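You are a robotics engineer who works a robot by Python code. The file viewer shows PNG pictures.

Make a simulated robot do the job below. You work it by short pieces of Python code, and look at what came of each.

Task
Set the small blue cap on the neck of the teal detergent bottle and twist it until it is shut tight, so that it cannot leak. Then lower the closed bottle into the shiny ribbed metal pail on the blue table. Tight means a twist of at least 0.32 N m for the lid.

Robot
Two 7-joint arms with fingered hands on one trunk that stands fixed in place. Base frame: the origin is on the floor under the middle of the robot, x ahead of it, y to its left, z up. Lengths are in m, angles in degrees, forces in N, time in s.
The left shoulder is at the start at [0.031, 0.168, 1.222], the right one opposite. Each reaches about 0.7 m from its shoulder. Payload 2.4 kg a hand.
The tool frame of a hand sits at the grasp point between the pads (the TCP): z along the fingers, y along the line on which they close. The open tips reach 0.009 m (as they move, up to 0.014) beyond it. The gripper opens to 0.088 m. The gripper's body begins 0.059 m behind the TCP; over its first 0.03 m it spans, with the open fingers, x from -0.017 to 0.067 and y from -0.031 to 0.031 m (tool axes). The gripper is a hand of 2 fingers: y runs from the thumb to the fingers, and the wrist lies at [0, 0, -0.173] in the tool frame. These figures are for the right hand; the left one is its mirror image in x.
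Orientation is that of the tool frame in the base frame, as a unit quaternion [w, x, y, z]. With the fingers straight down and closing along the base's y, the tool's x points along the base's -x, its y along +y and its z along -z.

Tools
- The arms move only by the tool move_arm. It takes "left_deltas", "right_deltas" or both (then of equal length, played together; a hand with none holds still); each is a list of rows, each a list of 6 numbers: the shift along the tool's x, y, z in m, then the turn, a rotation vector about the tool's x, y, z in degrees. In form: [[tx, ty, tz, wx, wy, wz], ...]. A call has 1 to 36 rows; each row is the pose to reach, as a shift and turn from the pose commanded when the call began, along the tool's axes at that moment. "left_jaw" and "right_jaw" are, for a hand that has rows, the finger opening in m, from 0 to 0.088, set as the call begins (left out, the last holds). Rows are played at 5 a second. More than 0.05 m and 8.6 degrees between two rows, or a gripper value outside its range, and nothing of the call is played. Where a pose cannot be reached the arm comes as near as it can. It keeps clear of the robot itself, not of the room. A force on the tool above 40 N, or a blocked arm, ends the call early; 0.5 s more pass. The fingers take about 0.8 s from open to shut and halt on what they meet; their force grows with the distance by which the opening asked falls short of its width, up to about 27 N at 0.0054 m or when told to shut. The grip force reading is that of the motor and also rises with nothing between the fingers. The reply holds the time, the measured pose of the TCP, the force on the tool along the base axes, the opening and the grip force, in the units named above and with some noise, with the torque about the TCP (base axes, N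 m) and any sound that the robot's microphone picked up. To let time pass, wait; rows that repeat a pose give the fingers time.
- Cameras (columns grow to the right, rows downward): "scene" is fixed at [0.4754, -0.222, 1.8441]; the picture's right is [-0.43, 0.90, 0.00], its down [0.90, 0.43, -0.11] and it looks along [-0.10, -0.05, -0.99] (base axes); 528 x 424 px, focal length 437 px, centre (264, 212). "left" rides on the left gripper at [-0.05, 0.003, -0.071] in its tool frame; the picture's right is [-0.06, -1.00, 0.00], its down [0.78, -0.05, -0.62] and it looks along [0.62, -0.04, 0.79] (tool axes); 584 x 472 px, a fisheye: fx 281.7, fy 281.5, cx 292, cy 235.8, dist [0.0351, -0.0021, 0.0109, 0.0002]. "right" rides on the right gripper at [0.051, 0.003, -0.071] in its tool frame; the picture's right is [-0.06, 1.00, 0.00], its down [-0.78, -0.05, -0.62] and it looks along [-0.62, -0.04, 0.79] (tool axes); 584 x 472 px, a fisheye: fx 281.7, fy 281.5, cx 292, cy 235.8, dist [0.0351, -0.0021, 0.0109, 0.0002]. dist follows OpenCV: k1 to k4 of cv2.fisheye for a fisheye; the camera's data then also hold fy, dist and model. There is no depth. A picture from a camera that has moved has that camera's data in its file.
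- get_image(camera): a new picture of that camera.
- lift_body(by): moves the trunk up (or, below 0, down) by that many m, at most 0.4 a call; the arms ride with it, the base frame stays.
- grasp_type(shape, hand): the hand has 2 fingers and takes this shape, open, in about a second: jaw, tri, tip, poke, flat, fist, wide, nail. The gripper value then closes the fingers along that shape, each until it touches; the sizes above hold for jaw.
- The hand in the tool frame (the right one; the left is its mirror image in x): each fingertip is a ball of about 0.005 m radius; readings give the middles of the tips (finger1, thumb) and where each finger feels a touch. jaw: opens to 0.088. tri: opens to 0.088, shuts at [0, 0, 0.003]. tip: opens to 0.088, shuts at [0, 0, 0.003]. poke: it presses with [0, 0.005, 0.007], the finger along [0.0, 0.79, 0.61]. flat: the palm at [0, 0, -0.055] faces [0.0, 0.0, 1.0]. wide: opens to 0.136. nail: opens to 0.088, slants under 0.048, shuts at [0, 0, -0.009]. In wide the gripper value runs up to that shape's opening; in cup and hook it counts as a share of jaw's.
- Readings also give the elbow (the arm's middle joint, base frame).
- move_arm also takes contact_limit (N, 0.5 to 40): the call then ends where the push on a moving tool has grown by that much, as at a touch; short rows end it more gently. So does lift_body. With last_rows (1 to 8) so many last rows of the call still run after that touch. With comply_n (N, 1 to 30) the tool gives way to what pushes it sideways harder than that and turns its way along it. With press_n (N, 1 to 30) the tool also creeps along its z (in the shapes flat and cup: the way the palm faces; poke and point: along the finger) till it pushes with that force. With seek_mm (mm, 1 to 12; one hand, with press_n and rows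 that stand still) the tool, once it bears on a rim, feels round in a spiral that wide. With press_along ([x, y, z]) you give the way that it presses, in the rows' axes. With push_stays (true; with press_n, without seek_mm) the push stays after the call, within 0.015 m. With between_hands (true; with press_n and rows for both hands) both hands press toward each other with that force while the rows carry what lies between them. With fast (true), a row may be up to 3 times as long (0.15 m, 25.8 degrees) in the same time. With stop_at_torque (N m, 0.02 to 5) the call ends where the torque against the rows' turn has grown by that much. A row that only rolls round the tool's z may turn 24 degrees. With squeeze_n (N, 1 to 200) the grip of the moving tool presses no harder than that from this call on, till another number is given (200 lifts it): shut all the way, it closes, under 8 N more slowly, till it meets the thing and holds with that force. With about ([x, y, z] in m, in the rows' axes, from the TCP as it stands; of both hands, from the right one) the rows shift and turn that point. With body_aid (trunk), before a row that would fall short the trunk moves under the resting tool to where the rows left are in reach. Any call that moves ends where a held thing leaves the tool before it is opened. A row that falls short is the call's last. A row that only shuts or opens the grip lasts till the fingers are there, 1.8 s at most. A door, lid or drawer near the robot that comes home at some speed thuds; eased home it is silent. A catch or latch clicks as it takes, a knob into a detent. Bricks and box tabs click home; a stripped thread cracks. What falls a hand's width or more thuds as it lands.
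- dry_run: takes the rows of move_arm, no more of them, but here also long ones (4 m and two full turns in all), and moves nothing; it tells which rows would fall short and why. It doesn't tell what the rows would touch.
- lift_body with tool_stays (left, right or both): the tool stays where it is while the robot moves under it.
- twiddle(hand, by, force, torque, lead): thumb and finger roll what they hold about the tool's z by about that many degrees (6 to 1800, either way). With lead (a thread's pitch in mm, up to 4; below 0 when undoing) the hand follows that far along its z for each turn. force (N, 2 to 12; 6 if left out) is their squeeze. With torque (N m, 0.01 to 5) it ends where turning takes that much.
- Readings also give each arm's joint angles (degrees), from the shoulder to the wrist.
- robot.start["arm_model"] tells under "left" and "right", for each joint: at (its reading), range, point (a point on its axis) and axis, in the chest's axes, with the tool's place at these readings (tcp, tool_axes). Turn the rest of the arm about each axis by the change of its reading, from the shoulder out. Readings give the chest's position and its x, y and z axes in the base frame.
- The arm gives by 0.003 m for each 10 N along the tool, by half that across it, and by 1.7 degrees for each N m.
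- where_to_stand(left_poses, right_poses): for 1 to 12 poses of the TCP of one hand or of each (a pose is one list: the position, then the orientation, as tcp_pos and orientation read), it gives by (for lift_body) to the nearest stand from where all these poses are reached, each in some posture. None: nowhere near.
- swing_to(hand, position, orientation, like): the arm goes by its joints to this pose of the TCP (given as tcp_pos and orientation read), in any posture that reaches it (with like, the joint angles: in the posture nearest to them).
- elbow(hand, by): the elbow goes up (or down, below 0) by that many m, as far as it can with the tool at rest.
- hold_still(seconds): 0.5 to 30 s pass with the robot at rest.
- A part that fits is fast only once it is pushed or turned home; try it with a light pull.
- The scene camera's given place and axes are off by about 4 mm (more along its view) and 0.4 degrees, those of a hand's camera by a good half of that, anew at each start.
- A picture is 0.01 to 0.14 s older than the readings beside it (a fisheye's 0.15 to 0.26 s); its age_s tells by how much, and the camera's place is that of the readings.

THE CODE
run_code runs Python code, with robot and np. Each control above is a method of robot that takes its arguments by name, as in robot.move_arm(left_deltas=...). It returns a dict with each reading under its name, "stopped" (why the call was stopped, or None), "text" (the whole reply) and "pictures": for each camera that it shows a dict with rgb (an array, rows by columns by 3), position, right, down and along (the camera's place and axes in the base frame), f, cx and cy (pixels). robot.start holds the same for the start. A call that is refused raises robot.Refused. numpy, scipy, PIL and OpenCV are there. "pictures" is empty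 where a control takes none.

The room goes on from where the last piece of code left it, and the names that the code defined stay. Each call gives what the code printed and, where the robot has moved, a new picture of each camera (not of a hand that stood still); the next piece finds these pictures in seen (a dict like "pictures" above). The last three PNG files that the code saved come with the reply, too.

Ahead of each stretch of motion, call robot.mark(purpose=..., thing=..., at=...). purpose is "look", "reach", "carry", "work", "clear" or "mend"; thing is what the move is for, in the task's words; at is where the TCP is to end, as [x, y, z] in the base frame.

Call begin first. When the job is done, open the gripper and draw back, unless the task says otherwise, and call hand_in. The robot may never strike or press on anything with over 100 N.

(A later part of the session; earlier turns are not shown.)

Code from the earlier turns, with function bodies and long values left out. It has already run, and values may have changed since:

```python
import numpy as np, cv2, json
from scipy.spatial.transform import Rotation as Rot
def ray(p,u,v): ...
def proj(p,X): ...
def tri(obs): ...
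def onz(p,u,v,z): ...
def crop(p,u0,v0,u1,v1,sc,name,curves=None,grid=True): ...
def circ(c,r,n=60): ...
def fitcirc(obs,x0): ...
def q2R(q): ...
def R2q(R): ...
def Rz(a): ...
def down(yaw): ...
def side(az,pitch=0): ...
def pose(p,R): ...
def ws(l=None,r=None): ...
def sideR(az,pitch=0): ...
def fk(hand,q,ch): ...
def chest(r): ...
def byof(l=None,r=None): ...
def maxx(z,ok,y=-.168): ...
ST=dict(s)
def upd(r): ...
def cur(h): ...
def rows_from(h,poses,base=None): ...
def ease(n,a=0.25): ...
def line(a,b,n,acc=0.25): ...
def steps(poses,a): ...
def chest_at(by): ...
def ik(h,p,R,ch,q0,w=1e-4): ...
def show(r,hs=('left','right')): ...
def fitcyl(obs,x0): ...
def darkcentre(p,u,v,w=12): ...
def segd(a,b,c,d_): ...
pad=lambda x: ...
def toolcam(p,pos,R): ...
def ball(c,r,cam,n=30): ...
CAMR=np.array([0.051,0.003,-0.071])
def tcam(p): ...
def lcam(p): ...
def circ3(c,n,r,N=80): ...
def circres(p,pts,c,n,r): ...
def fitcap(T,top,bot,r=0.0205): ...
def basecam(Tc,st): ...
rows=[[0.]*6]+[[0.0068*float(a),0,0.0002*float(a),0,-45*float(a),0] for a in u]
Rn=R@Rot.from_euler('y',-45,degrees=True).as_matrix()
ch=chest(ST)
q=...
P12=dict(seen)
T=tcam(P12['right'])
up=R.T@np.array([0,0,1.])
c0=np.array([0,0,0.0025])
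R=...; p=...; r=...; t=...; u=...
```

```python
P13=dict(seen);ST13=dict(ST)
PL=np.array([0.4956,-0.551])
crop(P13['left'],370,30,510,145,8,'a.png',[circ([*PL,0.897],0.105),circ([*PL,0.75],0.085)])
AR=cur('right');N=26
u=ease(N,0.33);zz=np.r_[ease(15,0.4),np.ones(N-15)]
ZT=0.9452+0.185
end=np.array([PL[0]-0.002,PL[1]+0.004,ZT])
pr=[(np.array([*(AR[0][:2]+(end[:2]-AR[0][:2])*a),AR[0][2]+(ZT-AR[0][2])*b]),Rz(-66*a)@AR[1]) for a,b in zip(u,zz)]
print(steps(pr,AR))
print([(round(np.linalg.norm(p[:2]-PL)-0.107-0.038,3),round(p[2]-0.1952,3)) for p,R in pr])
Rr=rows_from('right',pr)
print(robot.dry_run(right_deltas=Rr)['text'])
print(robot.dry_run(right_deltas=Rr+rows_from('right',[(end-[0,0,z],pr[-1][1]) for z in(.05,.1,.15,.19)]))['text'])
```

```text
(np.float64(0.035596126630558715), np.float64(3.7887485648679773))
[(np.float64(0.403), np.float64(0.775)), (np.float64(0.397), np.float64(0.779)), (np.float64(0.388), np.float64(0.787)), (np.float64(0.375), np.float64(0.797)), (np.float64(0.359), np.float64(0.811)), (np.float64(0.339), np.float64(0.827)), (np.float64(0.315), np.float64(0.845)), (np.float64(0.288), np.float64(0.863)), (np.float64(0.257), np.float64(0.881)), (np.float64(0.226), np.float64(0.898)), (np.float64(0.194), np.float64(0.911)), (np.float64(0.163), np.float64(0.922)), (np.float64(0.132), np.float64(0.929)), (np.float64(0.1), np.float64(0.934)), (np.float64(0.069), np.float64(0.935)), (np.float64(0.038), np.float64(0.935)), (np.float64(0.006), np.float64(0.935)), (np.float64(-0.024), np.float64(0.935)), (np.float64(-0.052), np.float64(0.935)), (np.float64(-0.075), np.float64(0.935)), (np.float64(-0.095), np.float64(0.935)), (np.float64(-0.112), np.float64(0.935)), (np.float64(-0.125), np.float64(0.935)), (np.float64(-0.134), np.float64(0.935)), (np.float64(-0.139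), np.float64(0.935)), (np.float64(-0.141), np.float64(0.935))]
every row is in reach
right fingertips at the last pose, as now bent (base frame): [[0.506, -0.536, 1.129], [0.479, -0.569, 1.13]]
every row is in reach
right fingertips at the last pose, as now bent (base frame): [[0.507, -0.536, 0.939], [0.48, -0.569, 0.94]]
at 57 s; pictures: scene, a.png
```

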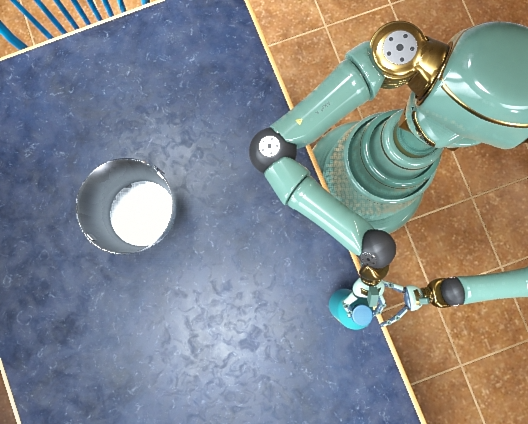

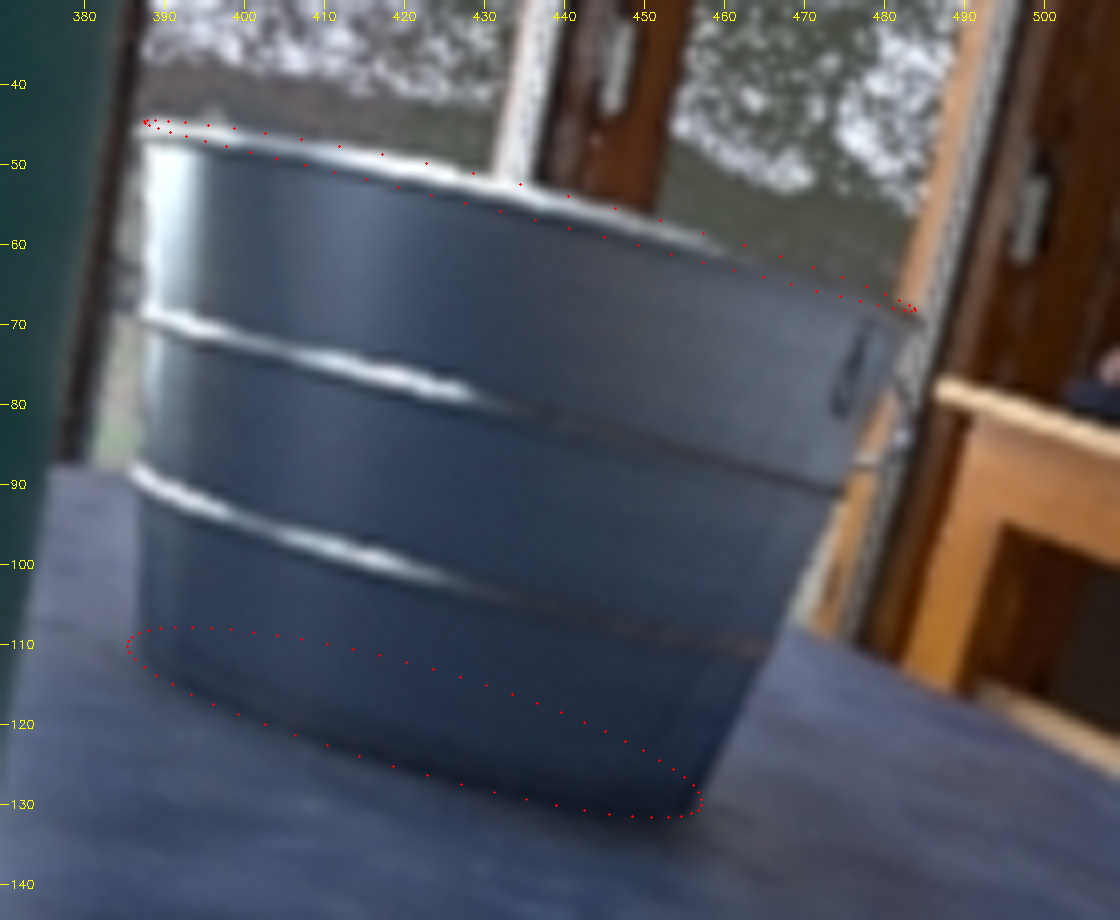

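```python
robot.mark(purpose='carry',thing='closed bottle, into the metal pail',at=[float(end[0]),float(end[1]),0.948])
r=upd(robot.move_arm(right_deltas=Rr));print(r['text'])
```

```text
clock: 62.8
left_tcp_pos: [0.4442, 0.0577, 0.8203]
left_orientation: [0.623, 0.333, 0.624, -0.333]
left_wrist_force: [0.0, 0.1, 0.4]
left_torque: [0.05, -0.01, 0.0]
left_gripper_width: 0.0877
left_finger_force: 0.1
left_shape: jaw
left_fingertips: [[0.0001, 0.0498, 0.003], [0.0, -0.0491, 0.0037]]
left_joint angles: [58.7, 45.3, -100.6, 86.1, 56.1, 36.5, 94.6]
left_elbow: [0.2064, 0.3403, 0.9813]
right_tcp_pos: [0.4949, -0.5464, 1.1314]
right_orientation: [0.359, 0.304, 0.873, -0.128]
right_wrist_force: [0.0, 0.2, -4.1]
right_torque: [-0.02, -0.01, -0.03]
right_gripper_width: 0.0318
right_finger_force: 24.3
right_shape: jaw
right_fingertips: [[0.0001, 0.0166, 0.0025], [0.0001, -0.0262, 0.0014]]
right_touch: [[0.0004, 0.0155, 0.003], [-0.0006, -0.0239, 0.0017]]
right_joint angles: [104.5, 63.7, -65.8, 55.6, -125.7, 77.8, 114.0]
right_elbow: [0.1814, -0.396, 1.1449]
right joints allow a turn about the tool's z of: [60.0, -290.0]
trunk travel left (down, up): [-0.334, 0.516]
chest position: [0.0261, -0.0011, 1.1105]
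chest axes: [[0.9954, 0.0001, -0.0957], [0.0, 1.0, 0.0013], [0.0957, -0.0012, 0.9954]]
at 63 s; pictures: scene, right, left
```

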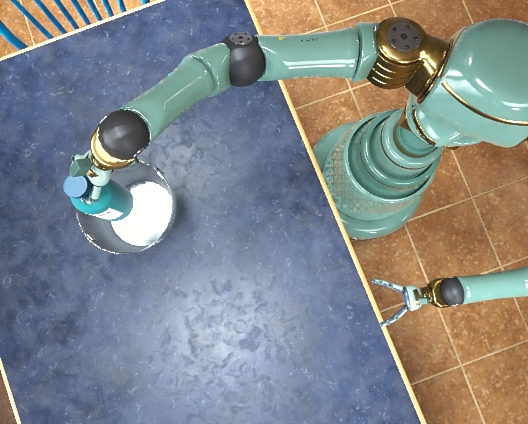

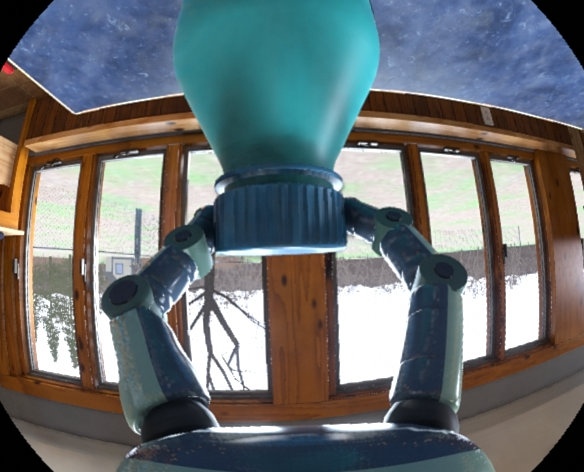

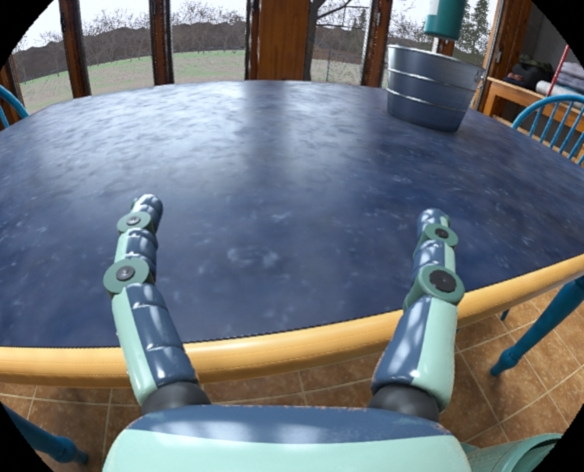

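```python
p,R=cur('right');dn=R.T@np.array([0,0,-1.])
D=p[2]-0.965
rows=[[*map(float,dn*D*a),0,0,0] for a in ease(11,0.4)]
r=upd(robot.move_arm(right_deltas=rows));show(r,['right'])
if not r['stopped'] and r['right_wrist_force'][2]<-2:
    p,R=cur('right');dn=R.T@np.array([0,0,-1.])
    zs=[.004,.008,.011,.013,.015,.017,.019,.021,.023,.025,.027]
    r=upd(robot.move_arm(right_deltas=[[*map(float,dn*z),0,0,0] for z in zs],contact_limit=4.0));print(r['text'])
```

```text
stopped: None clock 65.9
right {'tcp_pos': [0.495, -0.5483, 0.9663], 'orientation': [0.359, 0.304, 0.873, -0.128], 'wrist_force': [0.3, -0.3, -3.9], 'torque': [0.01, -0.01, -0.02], 'gripper_width': 0.0318, 'finger_force': 24.8, 'shape': 'jaw', 'fingertips': [[0.0001, 0.0166, 0.0025], [0.0001, -0.0262, 0.0014]], 'touch': [[-0.0001, 0.0144, 0.0028], [-0.0002, -0.0228, 0.0019]], 'joint angles': [78.0, 71.7, -69.4, 66.6, -124.5, 54.9, 130.9], 'elbow': [0.1523, -0.415, 1.0877]}
clock: 68.5
left_tcp_pos: [0.4443, 0.0577, 0.8203]
left_orientation: [0.624, 0.332, 0.625, -0.332]
left_wrist_force: [-1.0, -0.8, -0.1]
left_torque: [-0.01, 0.02, 0.0]
left_gripper_width: 0.0877
left_finger_force: 0.0
left_shape: jaw
left_fingertips: [[0.0001, 0.0498, 0.003], [0.0, -0.0491, 0.0037]]
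left_joint angles: [58.7, 45.2, -100.6, 85.9, 56.1, 36.5, 94.7]
left_elbow: [0.2064, 0.3403, 0.9813]
right_tcp_pos: [0.495, -0.5479, 0.9483]
right_orientation: [0.359, 0.304, 0.873, -0.128]
right_wrist_force: [-0.8, 0.0, -0.4]
right_torque: [0.06, -0.03, -0.02]
right_gripper_width: 0.0312
right_finger_force: 25.1
right_shape: jaw
right_fingertips: [[0.0003, 0.0174, 0.003], [-0.0002, -0.0252, 0.0015]]
right_touch: [[-0.0005, 0.0148, 0.0032], [0.0, -0.0234, 0.0023]]
right_joint angles: [75.6, 71.2, -69.8, 66.1, -125.3, 52.4, 132.7]
right_elbow: [0.1509, -0.4146, 1.0793]
right joints allow a turn about the tool's z of: [40.0, -310.0]
trunk travel left (down, up): [-0.34, 0.51]
chest position: [0.0271, -0.0007, 1.1112]
chest axes: [[0.9955, 0.0001, -0.0952], [0.0, 1.0, 0.0009], [0.0952, -0.0009, 0.9955]]
stopped in row 9 (right hand): the force on the tool changed by as much as was asked; the commanded pose now lies on the row's line, as far along as the tool got
at 69 s; pictures: scene, right, left
```

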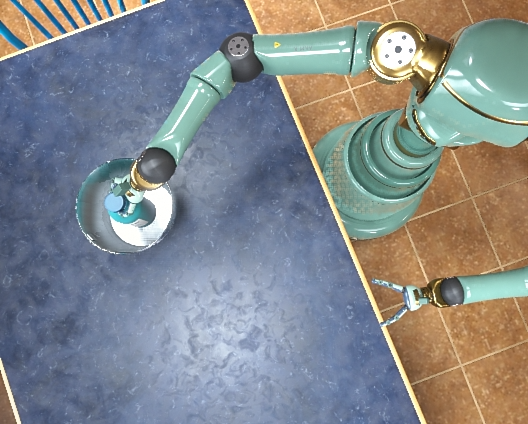

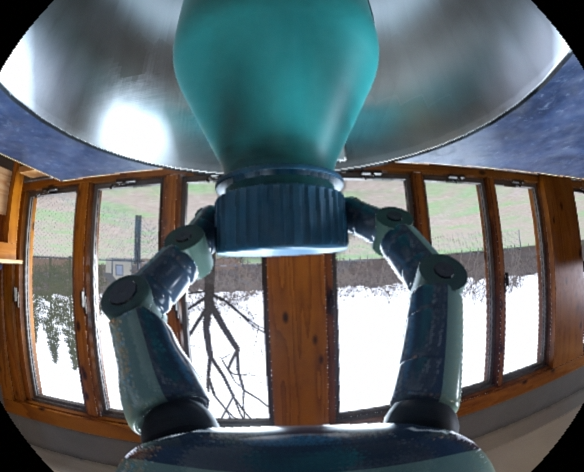

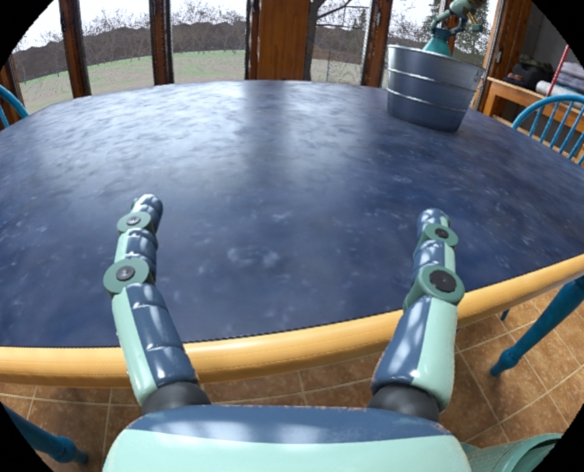

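```python
p,R=cur('right')
u=np.r_[0,0,ease(9,0.4)]
rows=[[0,0,-0.15*float(a),0,0,0] for a in u]
t=robot.dry_run(right_deltas=rows)['text'];print(t)
if t.startswith('every row'):
    robot.mark(purpose='clear',thing='closed bottle in the pail',at=[float(a) for a in p-0.15*R[:,2]])
    r=upd(robot.move_arm(right_deltas=rows,right_jaw=0.07));print(r['text'])
```

```text
every row is in reach
right fingertips at the last pose, as now bent (base frame): [[0.425, -0.469, 1.051], [0.398, -0.502, 1.052]]
clock: 72.8
left_tcp_pos: [0.4441, 0.0578, 0.8204]
left_orientation: [0.624, 0.333, 0.624, -0.333]
left_wrist_force: [-0.6, 0.9, 0.2]
left_torque: [0.02, -0.03, 0.03]
left_gripper_width: 0.0877
left_finger_force: 0.0
left_shape: jaw
left_fingertips: [[0.0001, 0.0498, 0.003], [0.0, -0.0491, 0.0037]]
left_joint angles: [58.7, 45.2, -100.6, 85.9, 56.1, 36.6, 94.8]
left_elbow: [0.2064, 0.3403, 0.9813]
right_tcp_pos: [0.4128, -0.4825, 1.0524]
right_orientation: [0.359, 0.304, 0.873, -0.129]
right_wrist_force: [0.7, 0.0, 0.4]
right_torque: [0.04, 0.02, -0.03]
right_gripper_width: 0.0705
right_finger_force: 0.0
right_shape: jaw
right_fingertips: [[0.0, 0.0398, 0.0033], [-0.0005, -0.041, 0.0032]]
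right_joint angles: [81.6, 89.3, -62.0, 103.3, -122.6, 76.1, 142.9]
right_elbow: [0.0735, -0.4378, 1.1145]
right joints allow a turn about the tool's z of: [30.0, -310.0]
trunk travel left (down, up): [-0.34, 0.51]
chest position: [0.0267, -0.0006, 1.1112]
chest axes: [[0.9955, 0.0001, -0.0948], [0.0, 1.0, 0.0008], [0.0948, -0.0008, 0.9955]]
at 73 s; pictures: scene, right
```

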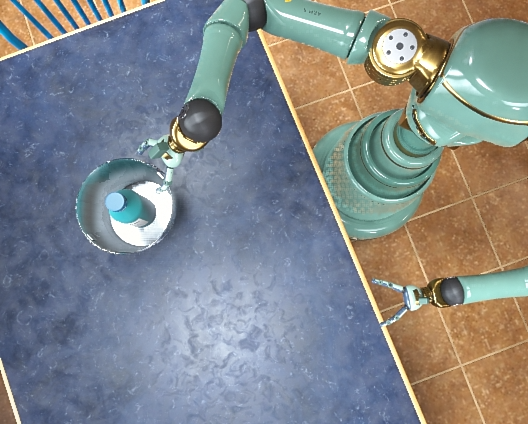

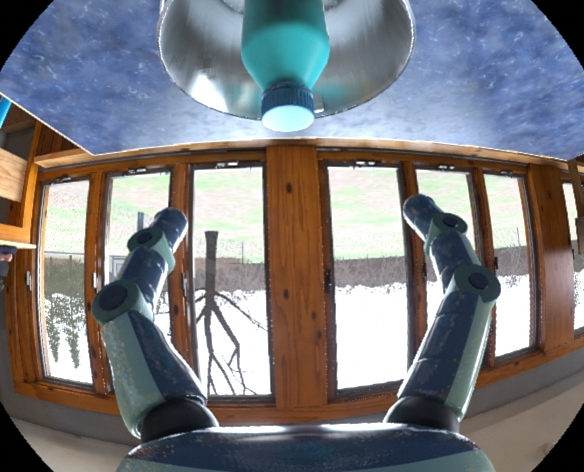

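Request:
hand_in()

```text
Handed in.
```

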